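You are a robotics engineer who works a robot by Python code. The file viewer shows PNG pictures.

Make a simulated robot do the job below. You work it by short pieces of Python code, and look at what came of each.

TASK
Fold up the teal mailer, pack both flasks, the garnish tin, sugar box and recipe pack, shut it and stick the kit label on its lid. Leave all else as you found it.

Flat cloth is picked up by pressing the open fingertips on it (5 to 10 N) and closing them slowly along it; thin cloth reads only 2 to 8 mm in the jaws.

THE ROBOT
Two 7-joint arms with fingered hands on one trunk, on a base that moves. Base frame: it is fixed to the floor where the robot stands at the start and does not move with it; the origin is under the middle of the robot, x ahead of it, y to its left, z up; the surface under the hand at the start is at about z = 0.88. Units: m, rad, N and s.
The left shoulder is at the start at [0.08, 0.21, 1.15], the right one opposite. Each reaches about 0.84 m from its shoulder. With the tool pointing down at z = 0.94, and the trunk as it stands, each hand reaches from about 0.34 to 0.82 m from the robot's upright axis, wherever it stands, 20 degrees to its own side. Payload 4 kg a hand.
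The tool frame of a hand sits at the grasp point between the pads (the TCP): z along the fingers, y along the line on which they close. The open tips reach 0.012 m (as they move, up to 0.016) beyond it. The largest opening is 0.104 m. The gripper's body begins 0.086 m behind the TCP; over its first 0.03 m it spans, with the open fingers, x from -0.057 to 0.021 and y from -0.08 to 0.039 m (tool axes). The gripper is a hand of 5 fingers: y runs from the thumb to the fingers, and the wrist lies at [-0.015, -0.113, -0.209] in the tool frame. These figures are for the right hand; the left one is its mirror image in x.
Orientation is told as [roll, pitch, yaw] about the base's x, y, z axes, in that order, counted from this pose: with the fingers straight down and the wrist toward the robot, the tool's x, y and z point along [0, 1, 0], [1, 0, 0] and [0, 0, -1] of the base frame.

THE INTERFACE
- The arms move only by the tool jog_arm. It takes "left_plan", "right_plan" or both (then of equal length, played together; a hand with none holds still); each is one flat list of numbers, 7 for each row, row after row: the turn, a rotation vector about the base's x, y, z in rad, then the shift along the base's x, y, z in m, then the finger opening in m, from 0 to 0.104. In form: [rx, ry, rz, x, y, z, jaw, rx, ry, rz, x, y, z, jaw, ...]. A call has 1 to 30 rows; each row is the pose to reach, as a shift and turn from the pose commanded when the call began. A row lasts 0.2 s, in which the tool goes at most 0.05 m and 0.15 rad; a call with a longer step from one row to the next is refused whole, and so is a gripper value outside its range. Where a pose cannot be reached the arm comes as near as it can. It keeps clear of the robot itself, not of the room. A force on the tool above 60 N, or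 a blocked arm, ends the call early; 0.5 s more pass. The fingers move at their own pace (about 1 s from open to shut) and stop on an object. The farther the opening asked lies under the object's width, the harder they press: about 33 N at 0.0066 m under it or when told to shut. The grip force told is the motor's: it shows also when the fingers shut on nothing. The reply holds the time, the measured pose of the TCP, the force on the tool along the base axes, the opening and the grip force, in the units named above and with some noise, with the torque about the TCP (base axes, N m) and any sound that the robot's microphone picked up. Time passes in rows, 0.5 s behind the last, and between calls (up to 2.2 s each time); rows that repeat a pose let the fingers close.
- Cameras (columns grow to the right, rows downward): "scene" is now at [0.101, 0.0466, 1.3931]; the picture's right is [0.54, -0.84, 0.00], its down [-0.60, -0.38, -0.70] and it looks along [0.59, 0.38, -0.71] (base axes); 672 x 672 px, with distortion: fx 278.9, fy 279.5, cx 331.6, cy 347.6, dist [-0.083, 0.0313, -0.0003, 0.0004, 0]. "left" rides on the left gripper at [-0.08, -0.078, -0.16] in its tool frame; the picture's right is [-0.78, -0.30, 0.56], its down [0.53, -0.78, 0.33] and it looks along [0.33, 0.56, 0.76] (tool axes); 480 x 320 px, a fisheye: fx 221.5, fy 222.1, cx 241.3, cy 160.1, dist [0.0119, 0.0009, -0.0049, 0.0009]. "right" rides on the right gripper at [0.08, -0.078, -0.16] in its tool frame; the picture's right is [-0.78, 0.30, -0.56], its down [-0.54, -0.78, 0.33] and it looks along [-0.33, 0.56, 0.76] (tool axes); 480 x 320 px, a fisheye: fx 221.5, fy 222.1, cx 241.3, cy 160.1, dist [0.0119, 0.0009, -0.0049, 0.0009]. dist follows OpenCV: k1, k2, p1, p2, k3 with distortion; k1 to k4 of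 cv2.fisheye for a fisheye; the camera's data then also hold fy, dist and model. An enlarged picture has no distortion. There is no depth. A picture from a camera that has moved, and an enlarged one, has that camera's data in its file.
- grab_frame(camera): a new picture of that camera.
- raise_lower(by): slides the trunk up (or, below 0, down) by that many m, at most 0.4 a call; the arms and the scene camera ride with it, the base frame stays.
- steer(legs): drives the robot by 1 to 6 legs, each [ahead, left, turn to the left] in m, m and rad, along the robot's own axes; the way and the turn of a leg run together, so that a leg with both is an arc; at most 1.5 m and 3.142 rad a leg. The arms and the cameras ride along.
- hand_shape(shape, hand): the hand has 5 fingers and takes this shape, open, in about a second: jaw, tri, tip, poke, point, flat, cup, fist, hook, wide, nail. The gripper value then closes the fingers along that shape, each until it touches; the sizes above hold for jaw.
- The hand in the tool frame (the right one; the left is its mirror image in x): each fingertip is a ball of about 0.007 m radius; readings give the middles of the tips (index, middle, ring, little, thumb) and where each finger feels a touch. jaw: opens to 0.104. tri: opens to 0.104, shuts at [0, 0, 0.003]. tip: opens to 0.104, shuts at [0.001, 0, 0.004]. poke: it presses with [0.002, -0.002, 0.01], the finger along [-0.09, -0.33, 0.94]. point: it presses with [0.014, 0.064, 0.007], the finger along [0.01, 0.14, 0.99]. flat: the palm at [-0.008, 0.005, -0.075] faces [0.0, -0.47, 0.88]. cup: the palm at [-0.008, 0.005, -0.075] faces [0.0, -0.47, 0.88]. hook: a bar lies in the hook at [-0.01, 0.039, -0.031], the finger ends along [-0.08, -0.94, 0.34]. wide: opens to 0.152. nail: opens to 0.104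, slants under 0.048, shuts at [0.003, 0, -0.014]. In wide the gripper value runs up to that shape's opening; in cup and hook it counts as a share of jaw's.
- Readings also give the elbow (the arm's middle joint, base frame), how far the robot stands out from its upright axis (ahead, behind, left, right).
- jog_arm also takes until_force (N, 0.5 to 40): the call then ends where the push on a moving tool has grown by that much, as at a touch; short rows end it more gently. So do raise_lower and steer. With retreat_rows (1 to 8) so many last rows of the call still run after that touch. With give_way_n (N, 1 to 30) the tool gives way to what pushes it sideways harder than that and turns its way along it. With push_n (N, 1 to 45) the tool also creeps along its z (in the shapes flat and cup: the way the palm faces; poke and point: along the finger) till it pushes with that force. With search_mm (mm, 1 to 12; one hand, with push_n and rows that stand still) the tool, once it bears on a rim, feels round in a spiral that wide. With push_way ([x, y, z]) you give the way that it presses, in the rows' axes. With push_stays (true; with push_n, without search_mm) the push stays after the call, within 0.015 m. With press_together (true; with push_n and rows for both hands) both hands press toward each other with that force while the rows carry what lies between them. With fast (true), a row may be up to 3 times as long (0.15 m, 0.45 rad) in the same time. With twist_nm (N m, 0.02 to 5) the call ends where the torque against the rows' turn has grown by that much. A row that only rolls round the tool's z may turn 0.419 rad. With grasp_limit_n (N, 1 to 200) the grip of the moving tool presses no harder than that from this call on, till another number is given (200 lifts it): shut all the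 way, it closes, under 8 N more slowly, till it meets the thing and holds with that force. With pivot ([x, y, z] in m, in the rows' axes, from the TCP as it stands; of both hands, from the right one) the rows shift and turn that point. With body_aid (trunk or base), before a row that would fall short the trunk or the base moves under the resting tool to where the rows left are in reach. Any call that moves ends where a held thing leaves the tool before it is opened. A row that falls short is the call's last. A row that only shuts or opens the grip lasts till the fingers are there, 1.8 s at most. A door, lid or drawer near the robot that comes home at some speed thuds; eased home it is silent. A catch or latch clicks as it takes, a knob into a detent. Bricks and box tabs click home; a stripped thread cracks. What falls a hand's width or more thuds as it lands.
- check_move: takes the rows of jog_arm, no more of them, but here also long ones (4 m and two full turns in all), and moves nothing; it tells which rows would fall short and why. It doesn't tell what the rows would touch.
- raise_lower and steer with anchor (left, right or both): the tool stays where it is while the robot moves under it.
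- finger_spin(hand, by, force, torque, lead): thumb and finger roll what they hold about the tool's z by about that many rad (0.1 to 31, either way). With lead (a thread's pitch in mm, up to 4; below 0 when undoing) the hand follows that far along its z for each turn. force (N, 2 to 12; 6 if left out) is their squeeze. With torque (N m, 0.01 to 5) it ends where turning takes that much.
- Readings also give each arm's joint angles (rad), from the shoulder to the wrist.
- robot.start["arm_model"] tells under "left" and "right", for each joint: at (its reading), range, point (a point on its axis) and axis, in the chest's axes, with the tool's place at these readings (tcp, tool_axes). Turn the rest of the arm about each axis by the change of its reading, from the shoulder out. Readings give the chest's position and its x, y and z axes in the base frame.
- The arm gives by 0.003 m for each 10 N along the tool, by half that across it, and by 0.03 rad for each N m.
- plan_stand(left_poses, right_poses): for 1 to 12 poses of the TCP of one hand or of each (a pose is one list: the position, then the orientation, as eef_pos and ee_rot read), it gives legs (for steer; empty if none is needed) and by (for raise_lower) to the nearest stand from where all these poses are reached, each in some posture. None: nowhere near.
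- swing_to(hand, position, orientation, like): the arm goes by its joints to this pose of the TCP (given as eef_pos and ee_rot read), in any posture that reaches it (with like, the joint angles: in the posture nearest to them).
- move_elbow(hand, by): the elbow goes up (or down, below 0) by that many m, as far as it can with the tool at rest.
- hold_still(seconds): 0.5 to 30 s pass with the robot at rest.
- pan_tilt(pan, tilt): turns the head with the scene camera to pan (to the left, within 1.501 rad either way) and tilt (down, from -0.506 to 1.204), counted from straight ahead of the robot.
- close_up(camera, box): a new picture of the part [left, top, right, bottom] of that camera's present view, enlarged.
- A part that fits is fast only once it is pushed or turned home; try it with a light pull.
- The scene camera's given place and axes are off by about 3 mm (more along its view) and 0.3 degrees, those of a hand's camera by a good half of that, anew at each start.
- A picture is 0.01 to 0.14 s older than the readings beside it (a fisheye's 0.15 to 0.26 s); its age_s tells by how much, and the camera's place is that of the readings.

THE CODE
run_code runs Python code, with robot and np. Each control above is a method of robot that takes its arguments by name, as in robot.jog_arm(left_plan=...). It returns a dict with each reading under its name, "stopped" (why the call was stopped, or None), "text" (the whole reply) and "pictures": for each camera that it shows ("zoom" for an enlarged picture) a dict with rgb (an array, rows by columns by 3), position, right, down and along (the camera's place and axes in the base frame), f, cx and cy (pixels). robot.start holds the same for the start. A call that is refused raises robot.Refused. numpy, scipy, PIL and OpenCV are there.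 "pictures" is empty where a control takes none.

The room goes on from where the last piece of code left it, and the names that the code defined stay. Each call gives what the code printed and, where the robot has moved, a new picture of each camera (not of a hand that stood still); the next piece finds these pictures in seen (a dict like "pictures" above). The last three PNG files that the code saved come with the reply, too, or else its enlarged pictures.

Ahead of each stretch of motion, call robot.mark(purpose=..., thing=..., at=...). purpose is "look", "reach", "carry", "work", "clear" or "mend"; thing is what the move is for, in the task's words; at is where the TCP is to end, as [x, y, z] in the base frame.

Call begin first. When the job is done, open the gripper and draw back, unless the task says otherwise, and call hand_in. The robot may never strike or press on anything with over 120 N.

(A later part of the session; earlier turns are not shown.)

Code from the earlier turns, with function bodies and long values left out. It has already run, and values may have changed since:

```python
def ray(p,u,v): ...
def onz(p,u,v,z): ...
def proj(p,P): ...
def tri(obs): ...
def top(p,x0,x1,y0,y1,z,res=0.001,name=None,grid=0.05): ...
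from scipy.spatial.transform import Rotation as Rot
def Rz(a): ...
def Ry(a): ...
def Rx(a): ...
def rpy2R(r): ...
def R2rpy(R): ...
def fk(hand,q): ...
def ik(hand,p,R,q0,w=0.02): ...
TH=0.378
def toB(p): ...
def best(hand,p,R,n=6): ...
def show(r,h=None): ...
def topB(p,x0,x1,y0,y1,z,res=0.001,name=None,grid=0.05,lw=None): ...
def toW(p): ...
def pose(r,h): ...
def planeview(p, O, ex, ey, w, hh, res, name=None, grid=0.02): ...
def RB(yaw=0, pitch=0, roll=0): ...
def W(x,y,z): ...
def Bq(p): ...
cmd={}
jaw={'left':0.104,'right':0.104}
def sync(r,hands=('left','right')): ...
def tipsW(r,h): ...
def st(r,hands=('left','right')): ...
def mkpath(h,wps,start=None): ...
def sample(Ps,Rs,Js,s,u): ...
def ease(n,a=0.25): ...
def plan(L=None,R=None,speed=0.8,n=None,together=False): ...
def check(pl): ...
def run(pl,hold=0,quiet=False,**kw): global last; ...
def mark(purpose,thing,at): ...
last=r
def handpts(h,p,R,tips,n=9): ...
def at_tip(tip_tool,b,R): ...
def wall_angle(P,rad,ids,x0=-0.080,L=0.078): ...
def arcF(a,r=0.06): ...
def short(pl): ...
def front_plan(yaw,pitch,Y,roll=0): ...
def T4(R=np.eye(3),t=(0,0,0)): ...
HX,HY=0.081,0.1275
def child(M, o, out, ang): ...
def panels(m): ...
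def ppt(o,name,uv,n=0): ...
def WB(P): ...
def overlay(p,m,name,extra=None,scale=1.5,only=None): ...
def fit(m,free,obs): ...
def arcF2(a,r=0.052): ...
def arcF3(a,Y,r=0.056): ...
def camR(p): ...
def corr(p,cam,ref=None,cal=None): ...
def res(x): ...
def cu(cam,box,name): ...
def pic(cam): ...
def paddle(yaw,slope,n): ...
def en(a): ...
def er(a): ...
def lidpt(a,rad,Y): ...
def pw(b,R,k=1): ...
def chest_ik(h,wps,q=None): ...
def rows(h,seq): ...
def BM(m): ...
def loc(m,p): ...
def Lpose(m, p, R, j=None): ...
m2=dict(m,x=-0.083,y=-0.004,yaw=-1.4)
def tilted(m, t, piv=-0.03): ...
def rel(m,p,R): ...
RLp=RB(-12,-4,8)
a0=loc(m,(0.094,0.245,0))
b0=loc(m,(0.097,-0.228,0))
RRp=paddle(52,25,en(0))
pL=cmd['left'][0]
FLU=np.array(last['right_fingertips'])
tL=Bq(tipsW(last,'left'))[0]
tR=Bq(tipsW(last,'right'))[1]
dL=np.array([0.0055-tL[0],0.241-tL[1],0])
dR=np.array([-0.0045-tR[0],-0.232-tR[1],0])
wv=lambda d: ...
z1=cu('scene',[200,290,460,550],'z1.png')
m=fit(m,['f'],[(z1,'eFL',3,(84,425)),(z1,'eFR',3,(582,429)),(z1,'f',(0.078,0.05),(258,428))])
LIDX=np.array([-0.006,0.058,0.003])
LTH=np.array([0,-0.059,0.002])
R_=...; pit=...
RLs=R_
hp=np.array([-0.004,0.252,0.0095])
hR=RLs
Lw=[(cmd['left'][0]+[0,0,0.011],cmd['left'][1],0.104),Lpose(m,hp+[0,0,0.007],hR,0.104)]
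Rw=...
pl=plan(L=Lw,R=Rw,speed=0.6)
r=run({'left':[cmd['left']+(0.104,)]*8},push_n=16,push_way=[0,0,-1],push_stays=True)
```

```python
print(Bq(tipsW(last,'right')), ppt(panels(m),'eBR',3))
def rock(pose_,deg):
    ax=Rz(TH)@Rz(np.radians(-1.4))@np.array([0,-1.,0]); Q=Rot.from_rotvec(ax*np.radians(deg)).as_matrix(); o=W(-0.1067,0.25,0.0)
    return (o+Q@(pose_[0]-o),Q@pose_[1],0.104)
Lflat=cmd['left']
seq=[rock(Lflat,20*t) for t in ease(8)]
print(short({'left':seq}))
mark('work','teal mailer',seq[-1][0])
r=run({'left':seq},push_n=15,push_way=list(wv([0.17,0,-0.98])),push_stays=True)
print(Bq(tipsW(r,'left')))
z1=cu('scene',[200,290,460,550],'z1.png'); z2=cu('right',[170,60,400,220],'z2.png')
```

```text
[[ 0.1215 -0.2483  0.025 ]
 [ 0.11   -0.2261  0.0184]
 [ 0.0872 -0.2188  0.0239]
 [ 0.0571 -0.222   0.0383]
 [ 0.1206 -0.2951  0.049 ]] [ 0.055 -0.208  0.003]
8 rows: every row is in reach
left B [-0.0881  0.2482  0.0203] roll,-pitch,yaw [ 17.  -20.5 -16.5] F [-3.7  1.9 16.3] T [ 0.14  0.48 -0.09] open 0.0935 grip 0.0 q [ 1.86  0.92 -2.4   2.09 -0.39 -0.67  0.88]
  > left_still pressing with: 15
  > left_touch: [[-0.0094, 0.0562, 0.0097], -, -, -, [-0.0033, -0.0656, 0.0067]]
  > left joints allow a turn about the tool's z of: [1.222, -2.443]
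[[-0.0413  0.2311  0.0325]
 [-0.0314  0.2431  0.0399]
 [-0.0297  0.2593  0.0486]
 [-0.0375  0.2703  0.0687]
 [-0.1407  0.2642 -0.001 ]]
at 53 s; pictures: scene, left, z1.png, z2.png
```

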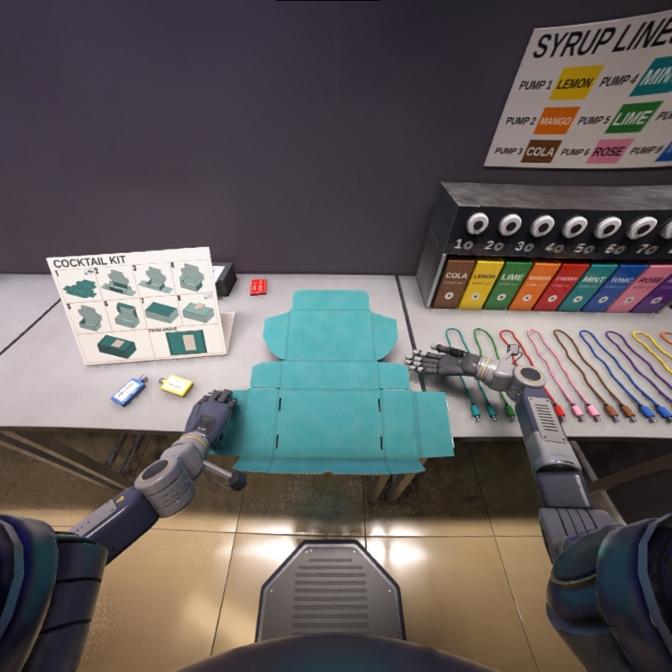

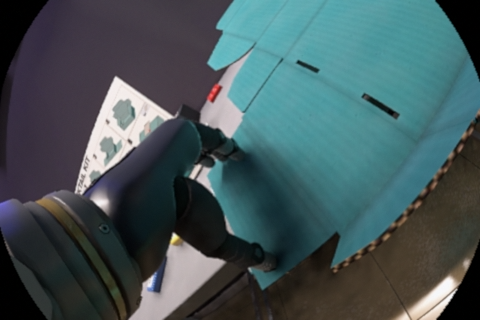

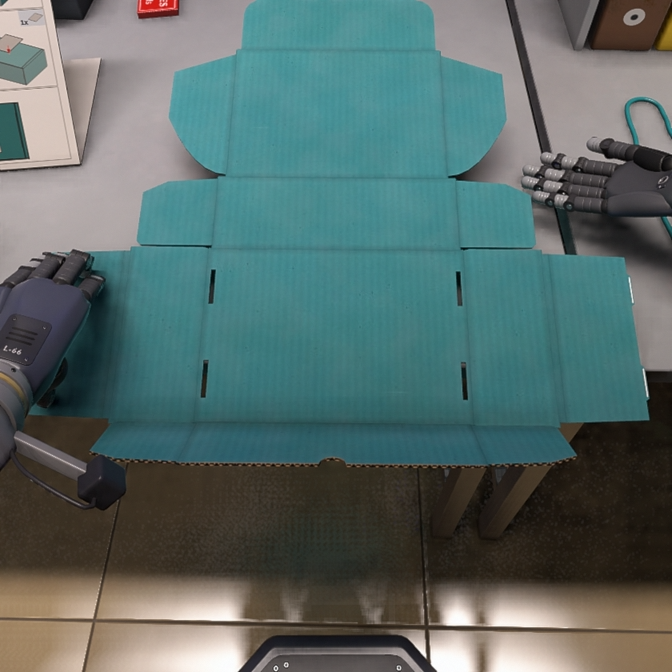

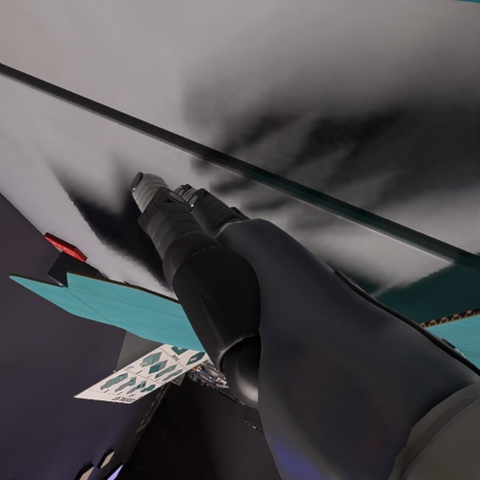

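```python
mt=tilted(m,19,piv=-0.031)
mt=fit(mt,['x','y','z','yaw','tilt'],[(z1,'iR',2,(648,420)),(z1,'iR',1,(626,258)),(z1,'sR',1,(542,250)),(z1,'sL',2,(131,247)),(z1,'sL',1,(106,421)),(z1,'base',(-0.058,0.1225),(203,397)),(z1,'base',(0.06,0.1225),(213,270)),(z1,'base',(0.06,-0.122),(459,271)),(z1,'base',(-0.058,-0.122),(465,399))])
mt=fit(mt,['b','lid','f'],[(z1,'lid',0,(224,175)),(z1,'lid',3,(449,177)),(z1,'lid',1,(236,50)),(z1,'lid',2,(441,52)),(z1,'eFL',3,(90,452)),(z1,'eFR',3,(577,459))])
o=panels(mt)
print([ppt(o,'wR',i).round(3) for i in (0,4,5,6)],ppt(o,'eBR',2),ppt(o,'eBR',3),ppt(o,'iR',1))
overlay(z1,mt,'o1.png')
```

```text
{'x': -0.0863, 'y': -0.0026, 'z': 0.0129, 'yaw': -1.118, 'tilt': 19.46} res [ 1.1  1.1 -0.9 -0.2 -0.   0.1 -0.6 -1.1  1.7  2.1 -0.5 -1.8 -0.3 -0.6 -0.8  1.   0.1 -0.8]
{'b': 1.2823, 'lid': -6.2197, 'f': 65.4582} res [ 1.3 -0.6 -0.4 -0.4  1.2 -0.1 -0.8 -0.3 -0.7  0.7 -0.5 -0.7]
[array([ 0.063, -0.123,  0.068]), array([ 0.126, -0.193,  0.085]), array([ 0.183, -0.194,  0.1  ]), array([ 0.208, -0.125,  0.106])] [-0.0073 -0.2067  0.0424] [ 0.0422 -0.2076  0.0611] [-0.0203 -0.2939  0.0382]
at 53 s; pictures: o1.png
```

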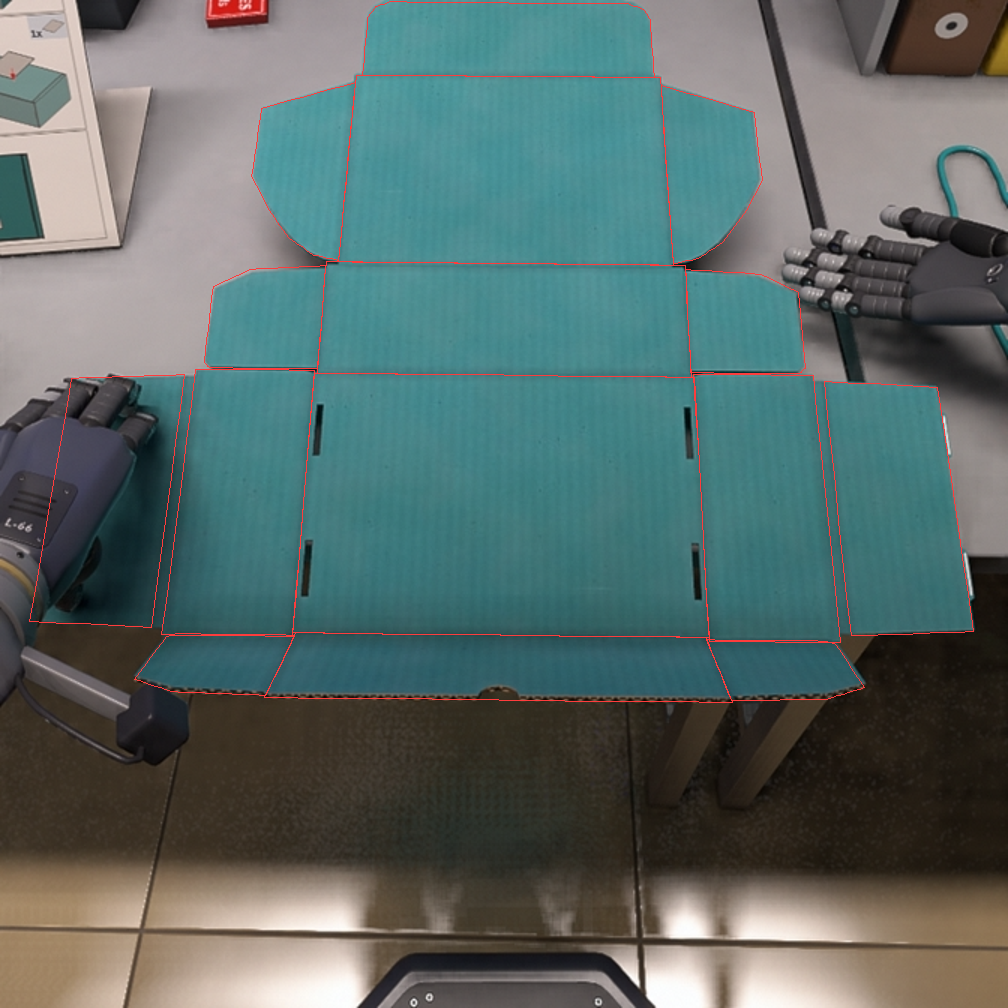

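```python
B=np.linalg.inv(BM(mt)); cl=(B@np.r_[Bq(pic('left')['position']),1])[:3]; print('left cam local',cl,'radius',np.hypot(cl[0]-HX,cl[2]),'angle',np.degrees(np.arctan2(cl[2],cl[0]-HX)))
def pw(b,R,k=1): return (at_tip(FLU[k],b,R),R)
slide=[pw((0.14,-0.165,0.03),paddle(63,18,en(5))),pw((0.155,-0.095,0.045),paddle(72,12,en(15)))]
pl=plan(R=slide,speed=0.6); print(short(pl))
mark('reach','teal mailer',slide[-1][0])
r=run(pl)
Lt=cmd['left']
seq=[rock(Lt,-20*t) for t in ease(8)]
mark('work','teal mailer',seq[-1][0])
r=run({'left':seq},hold=3,push_n=24,push_way=[0,0,-1],push_stays=True)
print(Bq(tipsW(r,'left'))); st(r,('right',))
z1=cu('scene',[200,270,460,530],'z1.png'); overlay(z1,dict(m,b=17),'o1.png')
```

```text
left cam local [-0.1124  0.1604  0.1469] radius 0.24287755063922298 angle 142.77400276638912
8 rows: every row is in reach
right B [ 0.1275 -0.1424  0.1389] roll,-pitch,yaw [157.8  49.1  58. ] F [ 0.9 -0.6 -0.4] T [-0.04  0.01 -0.03] open 0.0 grip 0.0 q [ 0.42  0.94 -0.77  0.28  2.28 -1.54  0.91]
  > left_still pressing with: 15
  > left_touch: [[-0.0088, 0.0537, 0.0106], -, -, -, [0.0, -0.0607, 0.0053]]
  > right_touch: [-, -, -, -, [0.0273, 0.0123, -0.0617]]
  > right joints allow a turn about the tool's z of: [0.0, -1.396]
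left B [-0.0792  0.2463  0.0119] roll,-pitch,yaw [ 12.   -3.6 -15.5] F [-6.7  1.  21.8] T [-0.36 -0.72 -0.17] open 0.0946 grip 0.1 q [ 1.44  1.09 -2.11  2.05  0.25 -0.92  0.76]
  > left_mean force: [-8.14, -1.58, 23.41]
  > left_still pressing with: 24
  > left_touch: [[-0.0089, 0.053, 0.0109], -, -, -, [-0.0007, -0.059, 0.0062]]
  > right_mean force: [0.38, -0.09, -0.87]
  > left joints allow a turn about the tool's z of: [0.698, -1.571]
[[-0.0336  0.2294  0.0085]
 [-0.0192  0.2411  0.0134]
 [-0.0149  0.2573  0.0212]
 [-0.0163  0.2683  0.0426]
 [-0.1363  0.2626  0.0077]]
right B [ 0.1271 -0.1424  0.1394] roll,-pitch,yaw [157.8  49.   58. ] F [ 0.  -0.2 -0.6] T [0.04 0.05 0.  ] open 0.0 grip 0.0 q [ 0.41  0.95 -0.77  0.28  2.28 -1.54  0.91]
  > left_mean force: [-8.14, -1.58, 23.41]
  > left_still pressing with: 24
  > left_touch: [[-0.0089, 0.053, 0.0109], -, -, -, [-0.0007, -0.059, 0.0062]]
  > right_mean force: [0.38, -0.09, -0.87]
  > left joints allow a turn about the tool's z of: [0.698, -1.571]
at 61 s; pictures: scene, right, left, z1.png, o1.png
```

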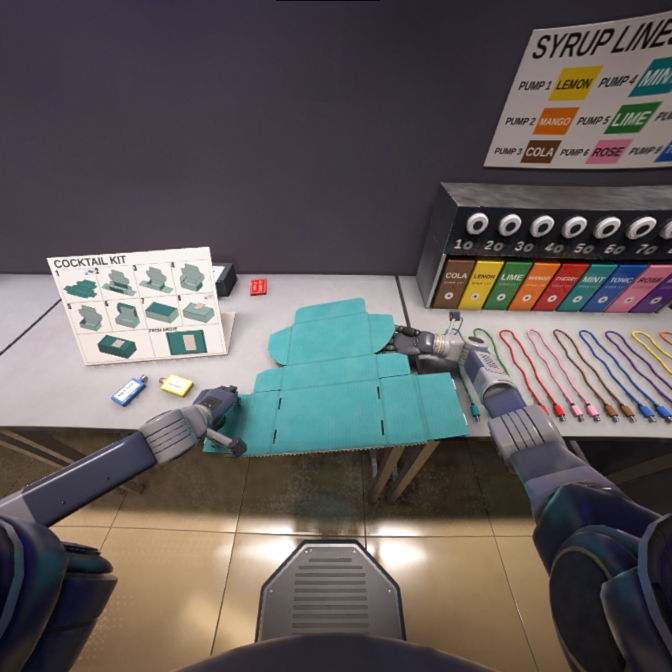

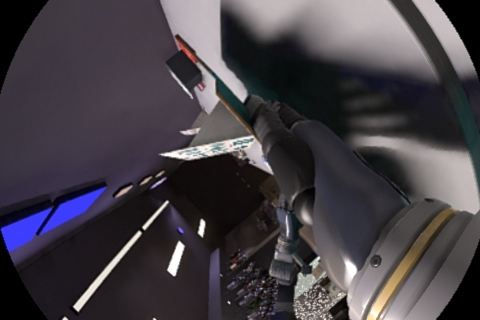

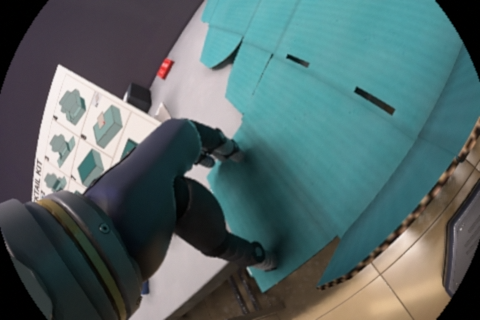

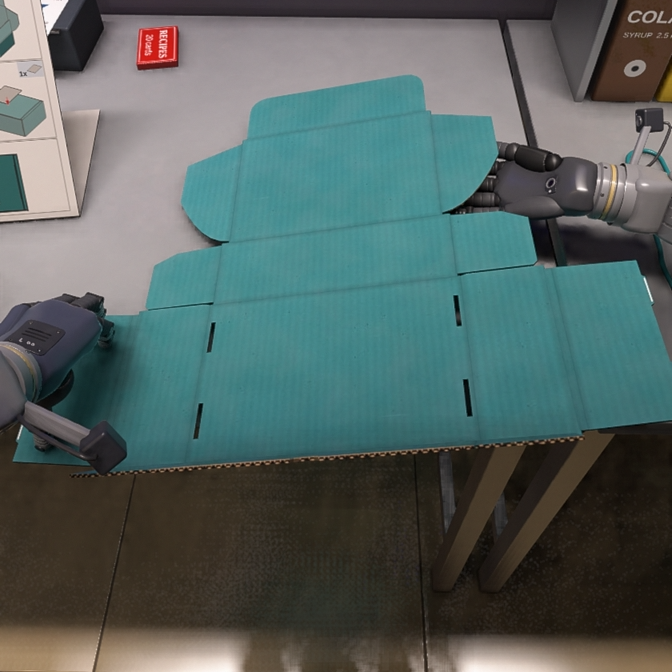

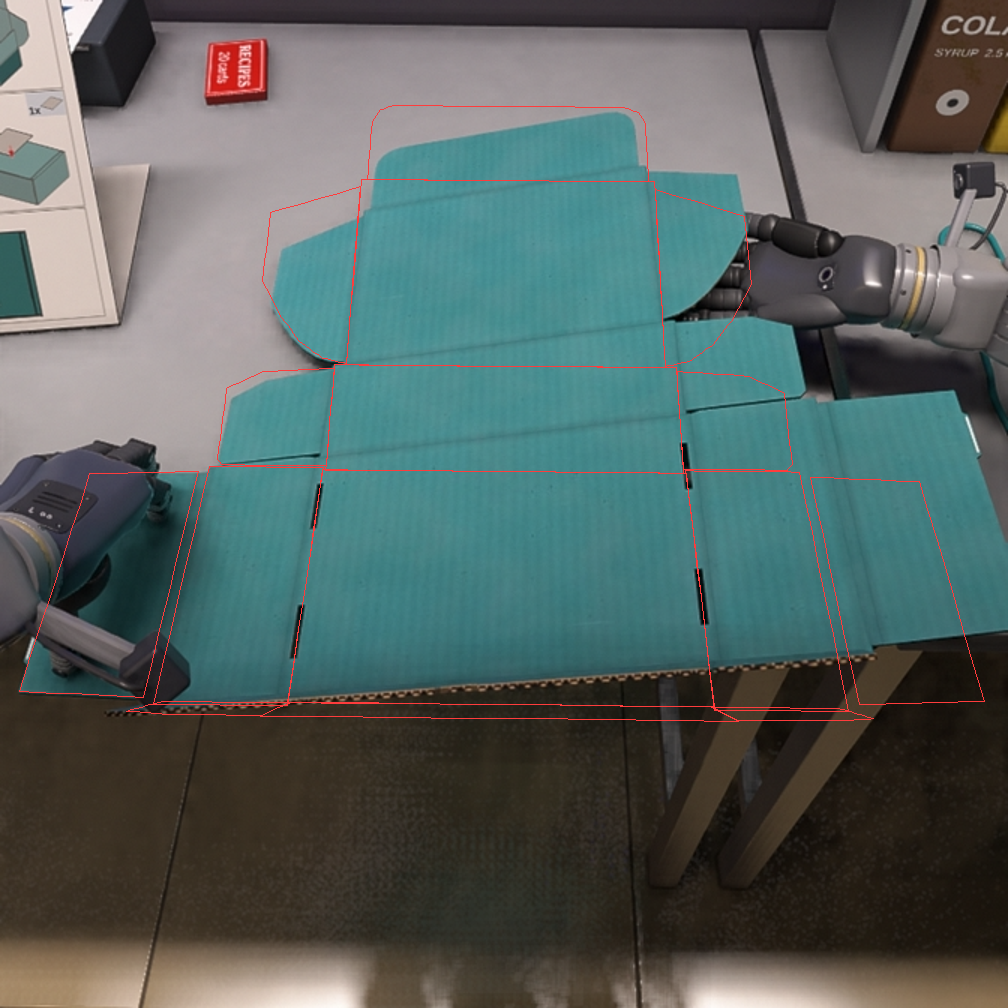

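```python
RLb=RB(-38,1.5,10)
hpB=np.array([-0.006,0.035,0.0095])
print('tips local',[(hpB+Rz(-TH)@RLb@t).round(4) for t in (LIDX,LTH)])
p0,R0c=cmd['left']
Lw=[(p0+[0,0,0.02],R0c,0.104),Lpose(m,(-0.004,0.17,0.075),RB(-26,1.5,11),0.104),Lpose(m,hpB+[0,0,0.065],RLb,0.104)]
pl=plan(L=Lw,speed=0.5); print(short(pl))
mark('mend','teal mailer',Lpose(m,hpB,RLb)[0])
r=run(pl)
z1=cu('scene',[200,270,460,530],'z1.png'); overlay(z1,tilted(m,14,-0.031),'o1.png')
```

```text
tips local [array([ 0.0365, -0.005 ,  0.007 ]), array([-0.0522,  0.0716,  0.006 ])]
12 rows: every row is in reach
!! short left [-0.0875  0.0322  0.0775] [-0.0887  0.0335  0.0659]
left B [-0.0887  0.0335  0.0659] roll,-pitch,yaw [  9.7  -1.5 -38.6] F [ 0.5  0.4 -0.5] T [-0.   -0.01 -0.02] open 0.1016 grip 0.1 q [ 0.69  1.07 -1.79  2.05  0.44 -1.24  0.77]
  > right_touch: [-, -, -, [-0.0531, 0.0598, -0.0436], -]
  > left joints allow a turn about the tool's z of: [3.84, -1.047]
at 66 s; pictures: scene, left, z1.png, o1.png
```

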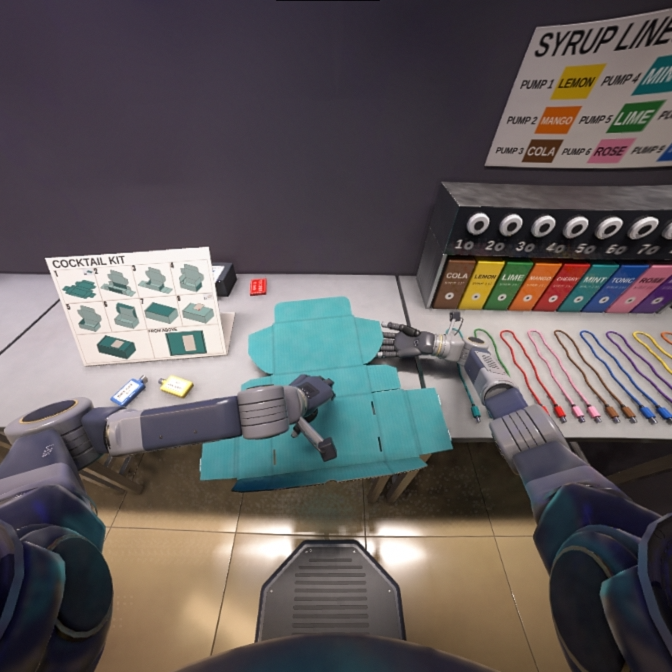

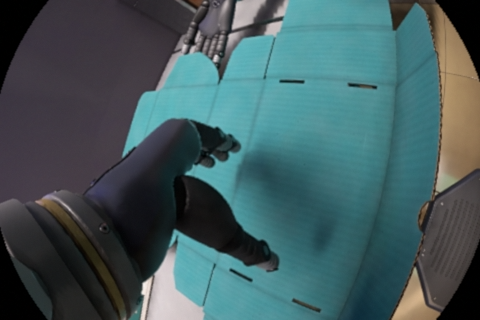

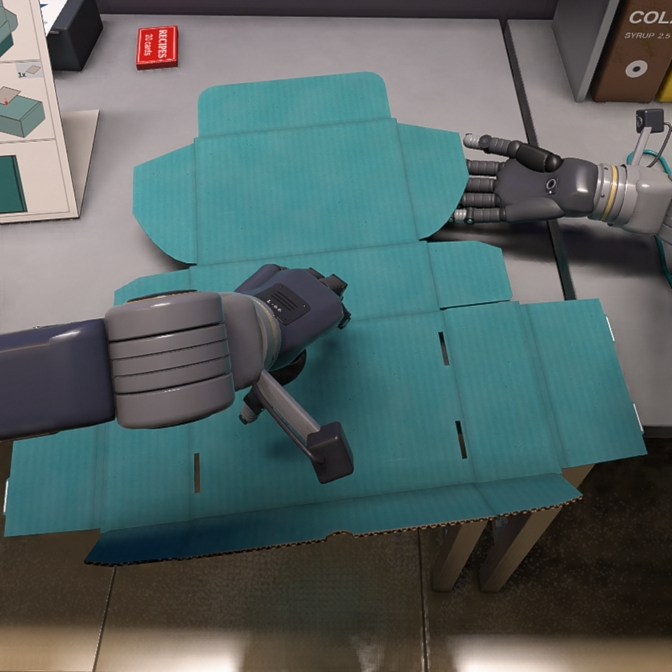

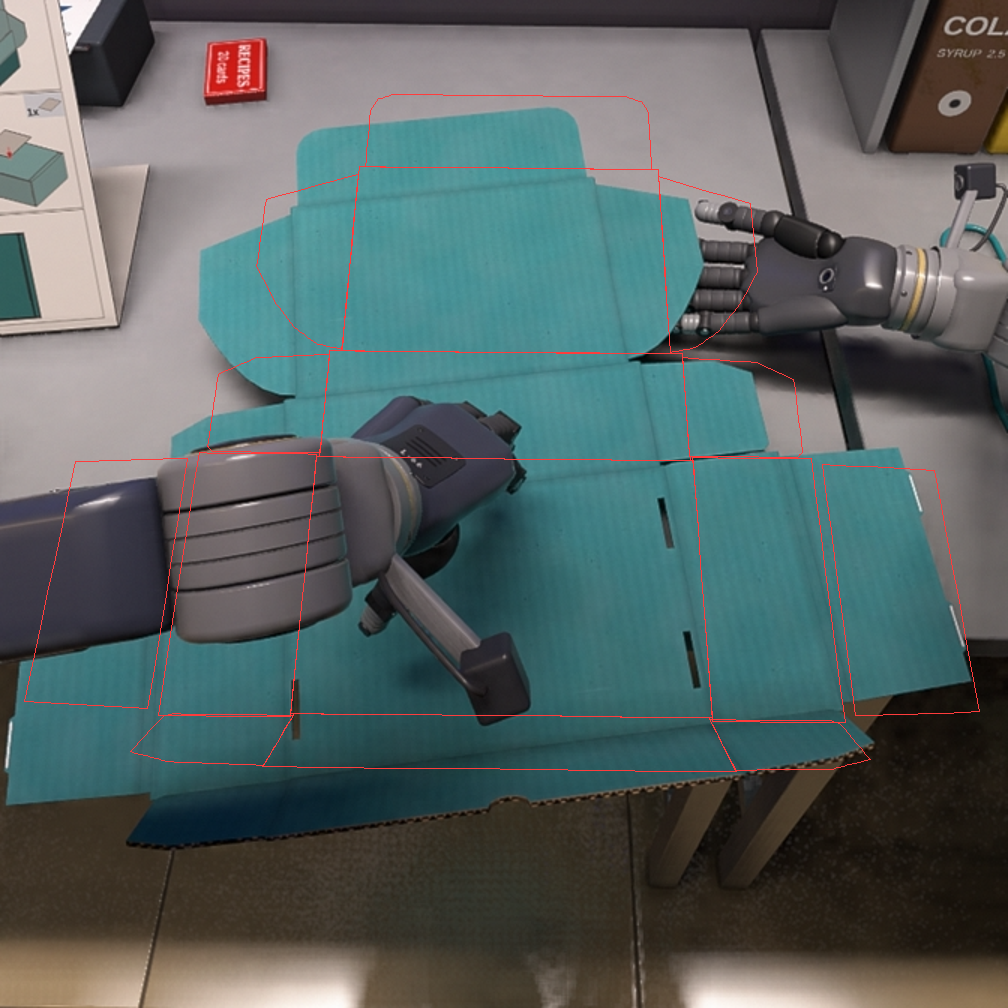

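```python
mt=tilted(m,14,-0.031)
mt=fit(mt,['x','y','z','yaw','tilt'],[(z1,'iR',2,(647,455)),(z1,'iR',1,(599,299)),(z1,'sR',1,(518,302)),(z1,'iL',1,(5,536)),(z1,'sL',1,(99,530)),(z1,'base',(-0.058,0.1225),(197,492)),(z1,'base',(0.06,-0.122),(441,332)),(z1,'base',(-0.058,-0.122),(464,458))])
mt=fit(mt,['b','lid','f'],[(z1,'lid',0,(196,264)),(z1,'lid',3,(420,240)),(z1,'lid',1,(194,139)),(z1,'lid',2,(396,118)),(z1,'eFL',3,(84,562)),(z1,'eFR',3,(582,497))])
overlay(z1,mt,'o1.png'); overlay(pic('left'),mt,'o2.png',scale=2)
z2=cu('scene',[200,270,460,530],None)
print('change',np.abs(z2['rgb'].astype(int)-z1['rgb']).mean())
o=panels(mt); print([ppt(o,'base',i).round(3) for i in range(4)]); print(Bq(tipsW(last,'left')))
```

```text
{'x': -0.1032, 'y': 0.005, 'z': 0.0062, 'yaw': 6.4333, 'tilt': 14.5345} res [-2.2  0.4 -0.4  1.2  1.4 -0.2 -2.3 -0.2  1.   2.4  1.  -2.6  0.7  0.4  1.  -1.3]
{'b': 1.0209, 'lid': -3.441, 'f': 66.1204} res [ 2.  -1.8  0.2  1.   1.5 -2.5  0.8  2.2  1.9 -0.4  1.5  0.2]
change 0.8001804020219199
[array([-0.04 ,  0.14 ,  0.027]), array([-0.011, -0.113,  0.027]), array([-0.167, -0.13 , -0.014]), array([-0.195,  0.123, -0.014])]
[[-0.0465 -0.0081  0.0643]
 [-0.0356  0.0051  0.0649]
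 [-0.0249  0.0184  0.072 ]
 [-0.0207  0.0292  0.0931]
 [-0.1357  0.0707  0.0623]]
at 66 s; pictures: o1.png, o2.png
```

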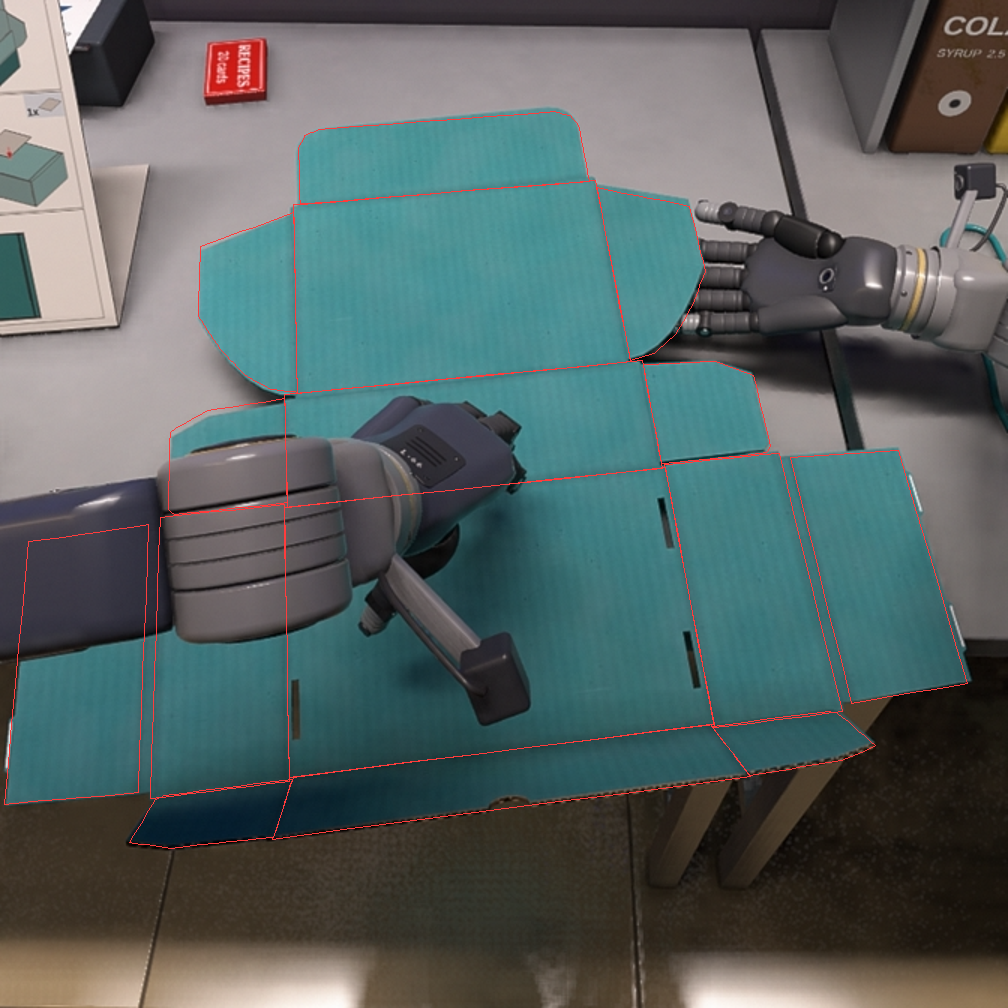

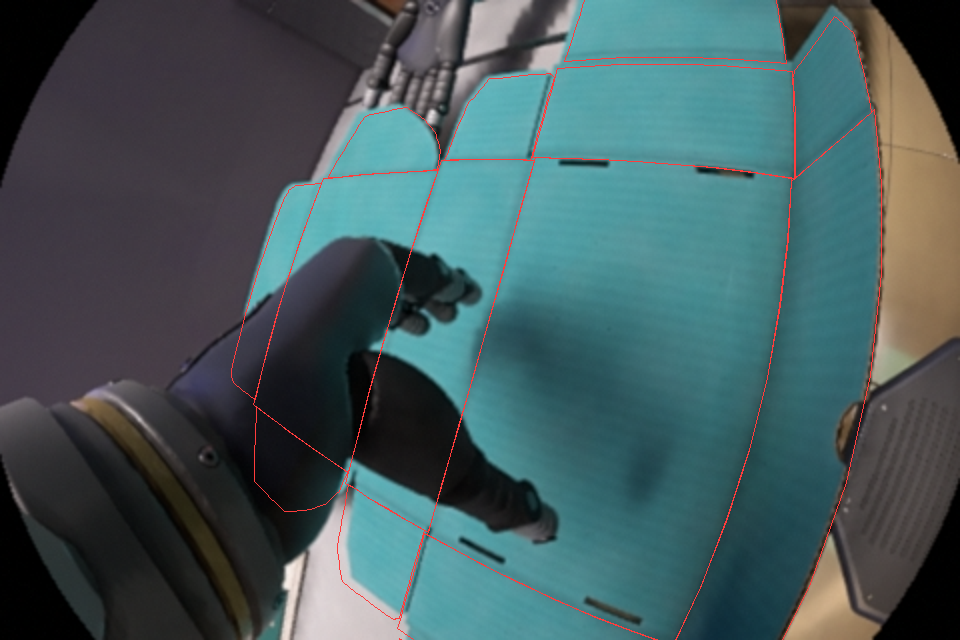

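```python
r=robot.hand_shape(shape='flat',hand='left'); last=r; sync(r,('left',))
FLL=np.array(r['left_fingertips']); print(FLL)
mf=dict(mt,tilt=0,z=0.003,x=mt['x']+0.002)
RLf=paddle(-28,33,[0,0,-1])
tip=loc(mf,(0.048,-0.045,0.0075)); print(tip)
Lw=[(at_tip(FLL[1],tip+[0,0,0.035],RLf),RLf),(at_tip(FLL[1],tip+[0,0,0.003],RLf),RLf)]
pl=plan(L=Lw,speed=0.35); s=short(pl); print(s)
assert 'every row' in s
mark('mend','teal mailer',Lw[-1][0])
r=run(pl)
r=run({'left':[cmd['left']+(0.104,)]*8},push_n=12,push_way=[0,0,-1],push_stays=True)
print(Bq(tipsW(r,'left'))); st(r,('right',))
z1=cu('scene',[200,270,460,530],'z1.png'); overlay(z1,dict(mf,b=17),'o1.png')
```

```text
[[-0.0114  0.0919 -0.019 ]
 [ 0.01    0.1038 -0.0167]
 [ 0.0321  0.0956 -0.0229]
 [ 0.0538  0.0733 -0.0324]
 [-0.0482  0.0526 -0.0458]]
[-0.0485 -0.0343  0.0105]
9 rows: every row is in reach
left B [-0.1435  0.0041 -0.0112] roll,-pitch,yaw [  0.6  -6.4 -28.3] F [-0.5  0.3  3.6] T [-0.11 -0.24  0.07] open 0.0001 grip 0.2 q [ 0.83  0.79 -2.14  2.   -0.04 -1.13  1.13]
  > left_touch: [-, [0.0132, 0.1086, -0.0166], -, -, -]
  > right_touch: [-, -, -, [-0.0537, 0.0599, -0.044], -]
  > left joints allow a turn about the tool's z of: [1.222, -1.222]
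!! short left [-0.1428  0.0045 -0.0138] [-0.1398  0.0043 -0.0215]
left B [-0.1398  0.0043 -0.0215] roll,-pitch,yaw [  0.3  -7.7 -28.1] F [ 1.2  0.4 10. ] T [-0.32 -0.85  0.05] open 0.0963 grip 0.1 q [ 0.86  0.77 -2.18  1.98 -0.1  -1.09  1.16]
  > left_mean force: [-0.18, 0.74, 6.16]
  > left_still pressing with: 12
  > left_touch: [-, [0.0108, 0.1068, -0.0162], [0.033, 0.0969, -0.0179], -, -]
  > right_mean force: [0.14, -0.13, -2.52]
  > right_touch: [-, -, -, [-0.0535, 0.061, -0.0438], -]
  > left joints allow a turn about the tool's z of: [1.222, -1.396]
[[-0.0646 -0.0497  0.0152]
 [-0.0428 -0.0348  0.0139]
 [-0.0425 -0.0105  0.0137]
 [-0.052   0.0194  0.0258]
 [-0.1157 -0.0543  0.0322]]
right B [ 0.1282 -0.1417  0.138 ] roll,-pitch,yaw [157.7  49.2  57.8] F [-0.5 -0.4 -3.9] T [-0.06 -0.04  0.02] open 0.0 grip 0.1 q [ 0.42  0.95 -0.82  0.28  2.32 -1.54  0.9 ]
  > left_mean force: [-0.18, 0.74, 6.16]
  > left_still pressing with: 12
  > left_touch: [-, [0.0108, 0.1068, -0.0162], [0.033, 0.0969, -0.0179], -, -]
  > right_mean force: [0.14, -0.13, -2.52]
  > right_touch: [-, -, -, [-0.0535, 0.061, -0.0438], -]
  > left joints allow a turn about the tool's z of: [1.222, -1.396]
at 71 s; pictures: scene, left, z1.png, o1.png
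```

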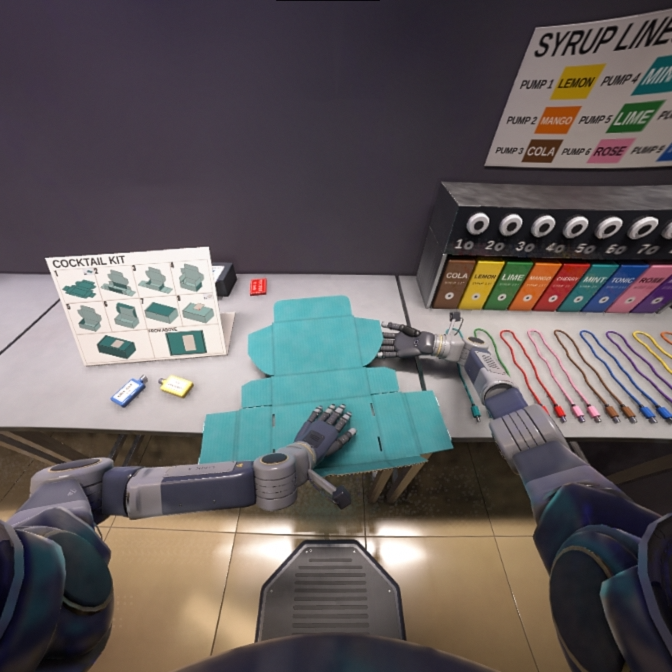

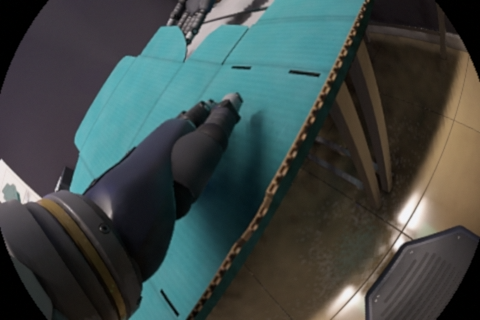

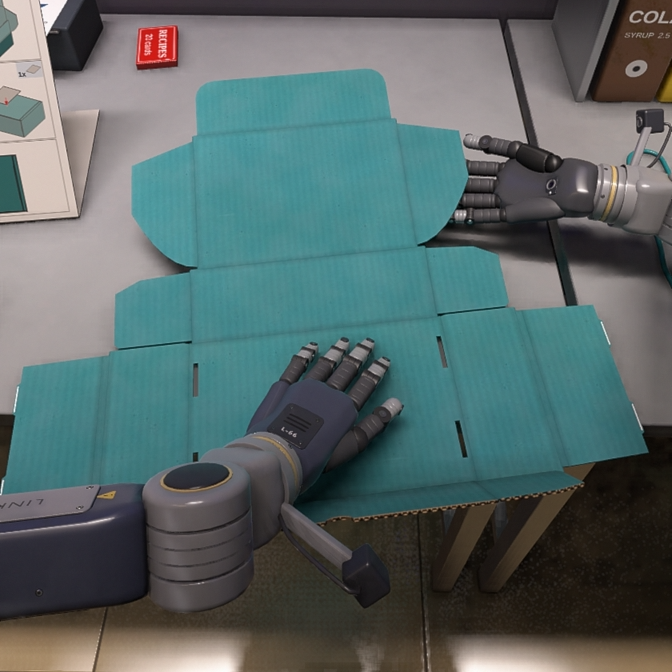

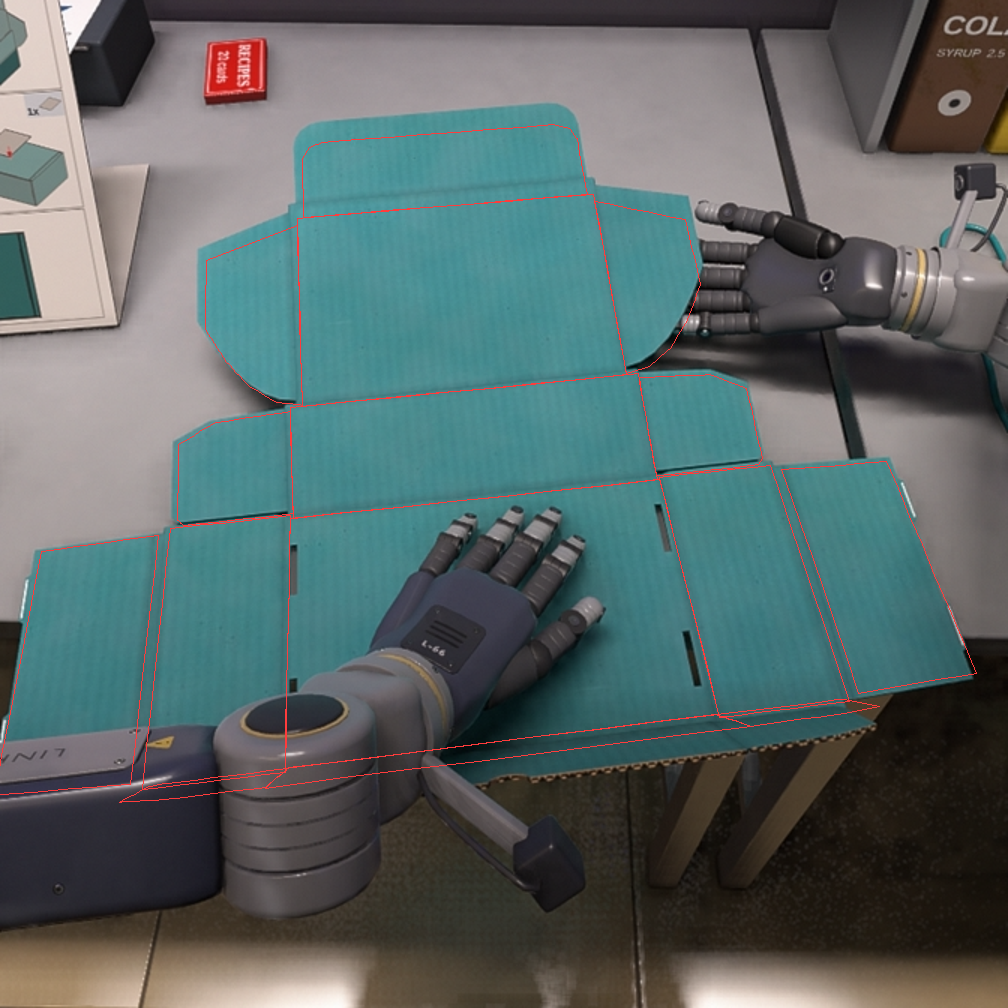

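```python
mark('work','teal mailer',cmd['left'][0])
r=run({'left':[cmd['left']+(0.104,)]*6},push_n=22,push_way=[0,0,-1],push_stays=True)
print(Bq(tipsW(r,'left'))); st(r,('right',))
z1=cu('scene',[200,270,460,530],'z1.png'); overlay(z1,dict(mf,b=17),'o1.png')
```

```text
!! short left [-0.1398  0.0043 -0.0215] [-0.1386  0.0045 -0.0329]
left B [-0.1386  0.0045 -0.0329] roll,-pitch,yaw [  0.3  -9.3 -28. ] F [ 1.2  1.6 16.5] T [-0.67 -1.48  0.1 ] open 0.0 grip 0.0 q [ 0.88  0.76 -2.23  1.94 -0.18 -1.04  1.2 ]
  > left_mean force: [0.02, 1.63, 12.78]
  > left_still pressing with: 22
  > left_touch: [[-0.012, 0.0964, -0.0206], [0.0115, 0.1078, -0.018], [0.0339, 0.097, -0.0207], -, -]
  > right_mean force: [-0.25, -0.66, -4.18]
  > right_touch: [-, -, -, [-0.0544, 0.0598, -0.0453], -]
  > left joints allow a turn about the tool's z of: [1.222, -2.967]
[[-0.0629 -0.0489  0.0079]
 [-0.0425 -0.0342  0.0063]
 [-0.0422 -0.0098  0.0074]
 [-0.0521  0.0205  0.0163]
 [-0.1158 -0.0533  0.0222]]
right B [ 0.1278 -0.1419  0.1383] roll,-pitch,yaw [157.5  49.3  57.6] F [-0.9 -1.8 -4.6] T [-0.19 -0.07  0.03] open 0.0 grip 0.1 q [ 0.42  0.95 -0.82  0.28  2.32 -1.54  0.9 ]
  > left_mean force: [0.02, 1.63, 12.78]
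  > left_still pressing with: 22
  > left_touch: [[-0.012, 0.0964, -0.0206], [0.0115, 0.1078, -0.018], [0.0339, 0.097, -0.0207], -, -]
  > right_mean force: [-0.25, -0.66, -4.18]
  > right_touch: [-, -, -, [-0.0544, 0.0598, -0.0453], -]
  > left joints allow a turn about the tool's z of: [1.222, -2.967]
at 73 s; pictures: scene, left, z1.png, o1.png
```

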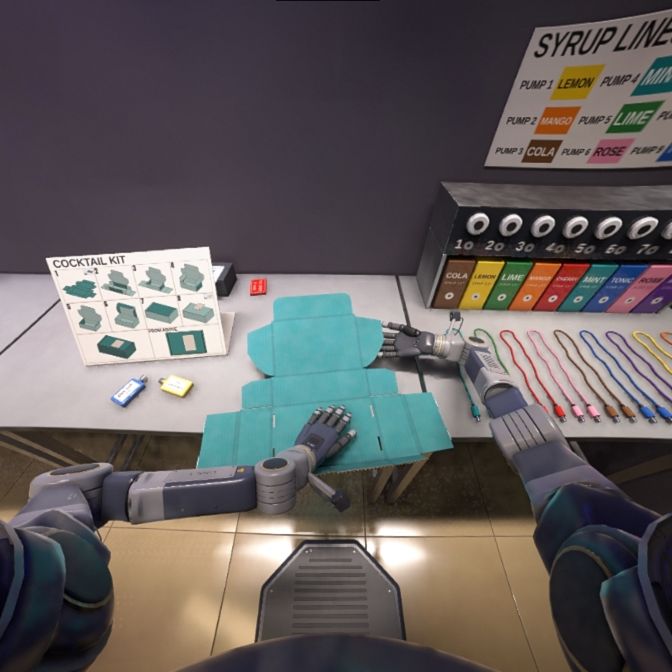

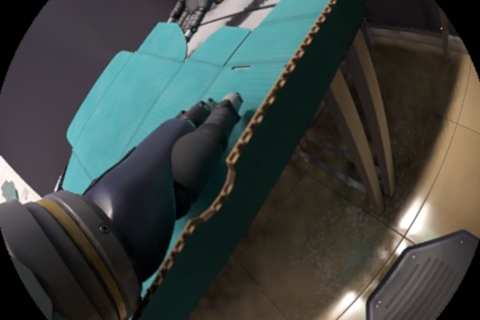

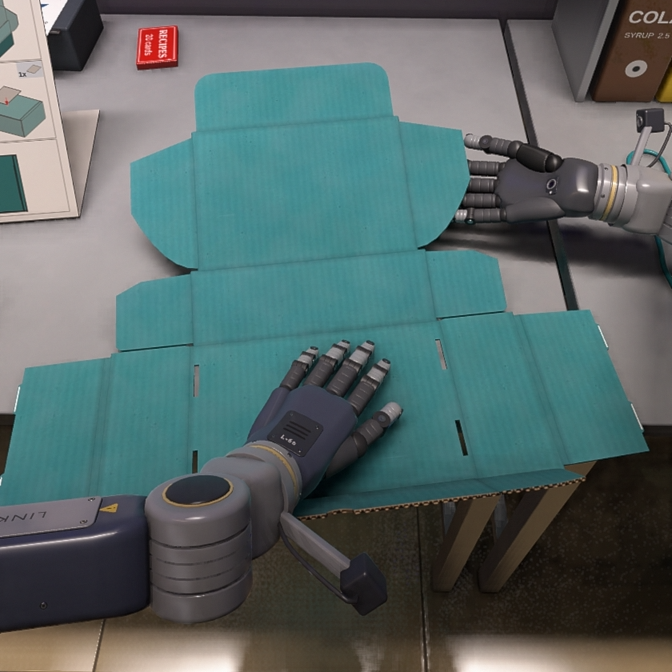

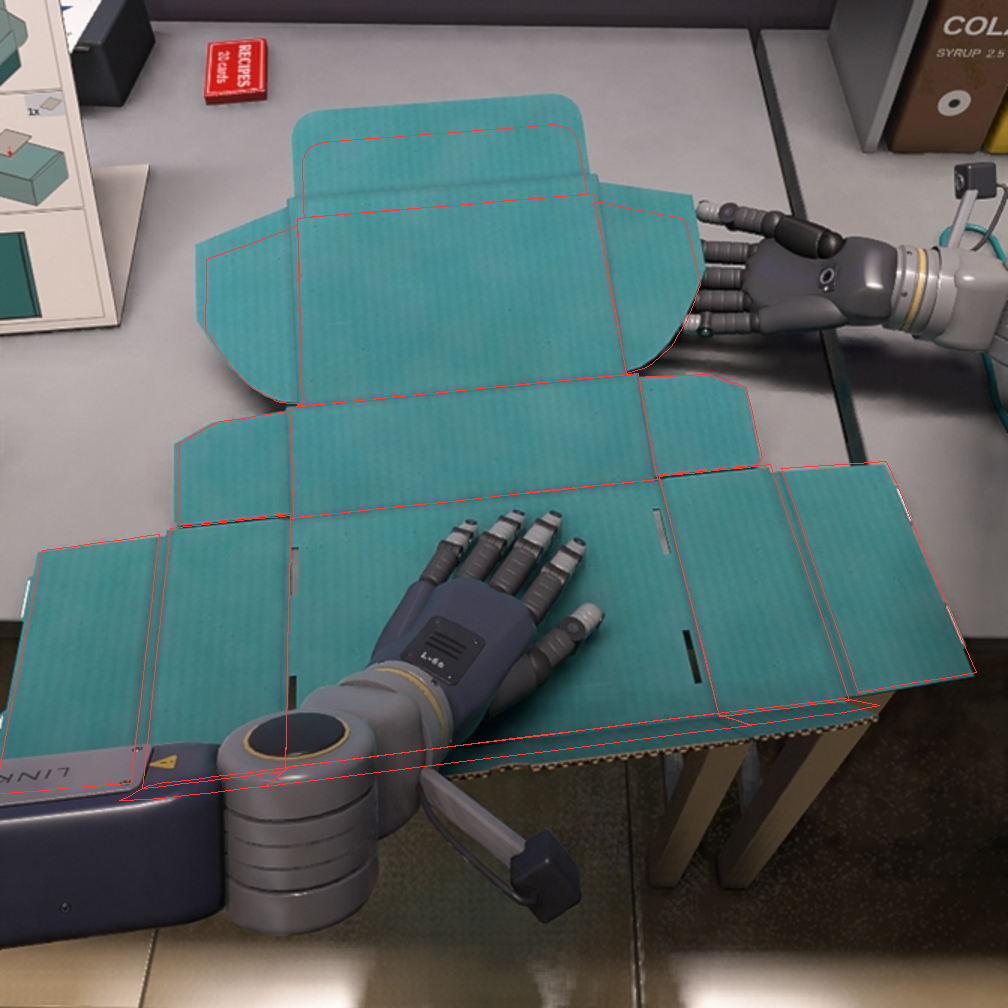

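```python
mf=fit(dict(mf,b=15,lid=8),['x','y','yaw'],[(z1,'iR',2,(649,452)),(z1,'iR',1,(591,310)),(z1,'sR',1,(511,312)),(z1,'iL',2,(25,368)),(z1,'sL',2,(110,353))])
mf=fit(mf,['b','lid','f'],[(z1,'lid',0,(198,269)),(z1,'lid',3,(418,249)),(z1,'lid',1,(192,131)),(z1,'lid',2,(398,116)),(z1,'eFR',3,(585,479))])
def lidpose(m,a,rad,Y,yw,sl,dl=4):
    if rad>0.079: q=0.079*er(a)+(rad-0.079)*er(a+dl); n=en(a+dl)
    else: q=rad*er(a); n=en(a)
    b=loc(m,np.array([HX,Y,0])+q-0.0095*n); R=paddle(yw,sl,Rz(np.radians(m['yaw']))@n)
    return pw(b,R)
turn=[lidpose(mf,a,rad,Y,yw,sl,dl) for a,rad,Y,yw,sl,dl in [(19,0.168,-0.10,75,3,8),(35,0.16,-0.092,79,2,6),(55,0.15,-0.09,84,6,4),(75,0.14,-0.09,88,16,4)]]
print([Bq(p+R@FLU[1]).round(3) for p,R in turn])
pl=plan(R=turn,speed=0.45); s=short(pl); print(s)
turn2=[lidpose(mf,a,rad,Y,yw,sl,dl) for a,rad,Y,yw,sl,dl in [(95,0.125,-0.09,90,26,4),(118,0.10,-0.09,86,32,3),(138,0.085,-0.09,80,35,2)]]
print(short(plan(R=turn+turn2)))
```

```text
{'x': -0.1035, 'y': 0.0078, 'yaw': 6.1982} res [-0.3 -0.1 -1.4  0.2  0.9  0.3  0.1  0.   0.7  0.1]
{'b': 24.8809, 'lid': -2.0284, 'f': 62.2529} res [-0.3  0.2 -0.4 -0.3 -0.2  0.5  0.  -0.4 -0.6  0.1]
[array([ 0.145, -0.066,  0.061]), array([ 0.118, -0.061,  0.094]), array([ 0.076, -0.063,  0.124]), array([ 0.028, -0.068,  0.137])]
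24 rows: right hand would fall short: row 6 (row 6: joint 4 at its end (1 is at the shoulder); short by 0.006 m and 0.07 rad; another posture of the arm reaches the last pose; with body_aid the robot looks for a place from which the rows a
24 rows: right hand would fall short: row 4 (row 4: joint 4 at its end (1 is at the shoulder); short by 0.004 m and 0.052 rad; another posture of the arm reaches the last pose; with body_aid the robot looks for a place from which the rows
at 73 s; pictures: scene
```

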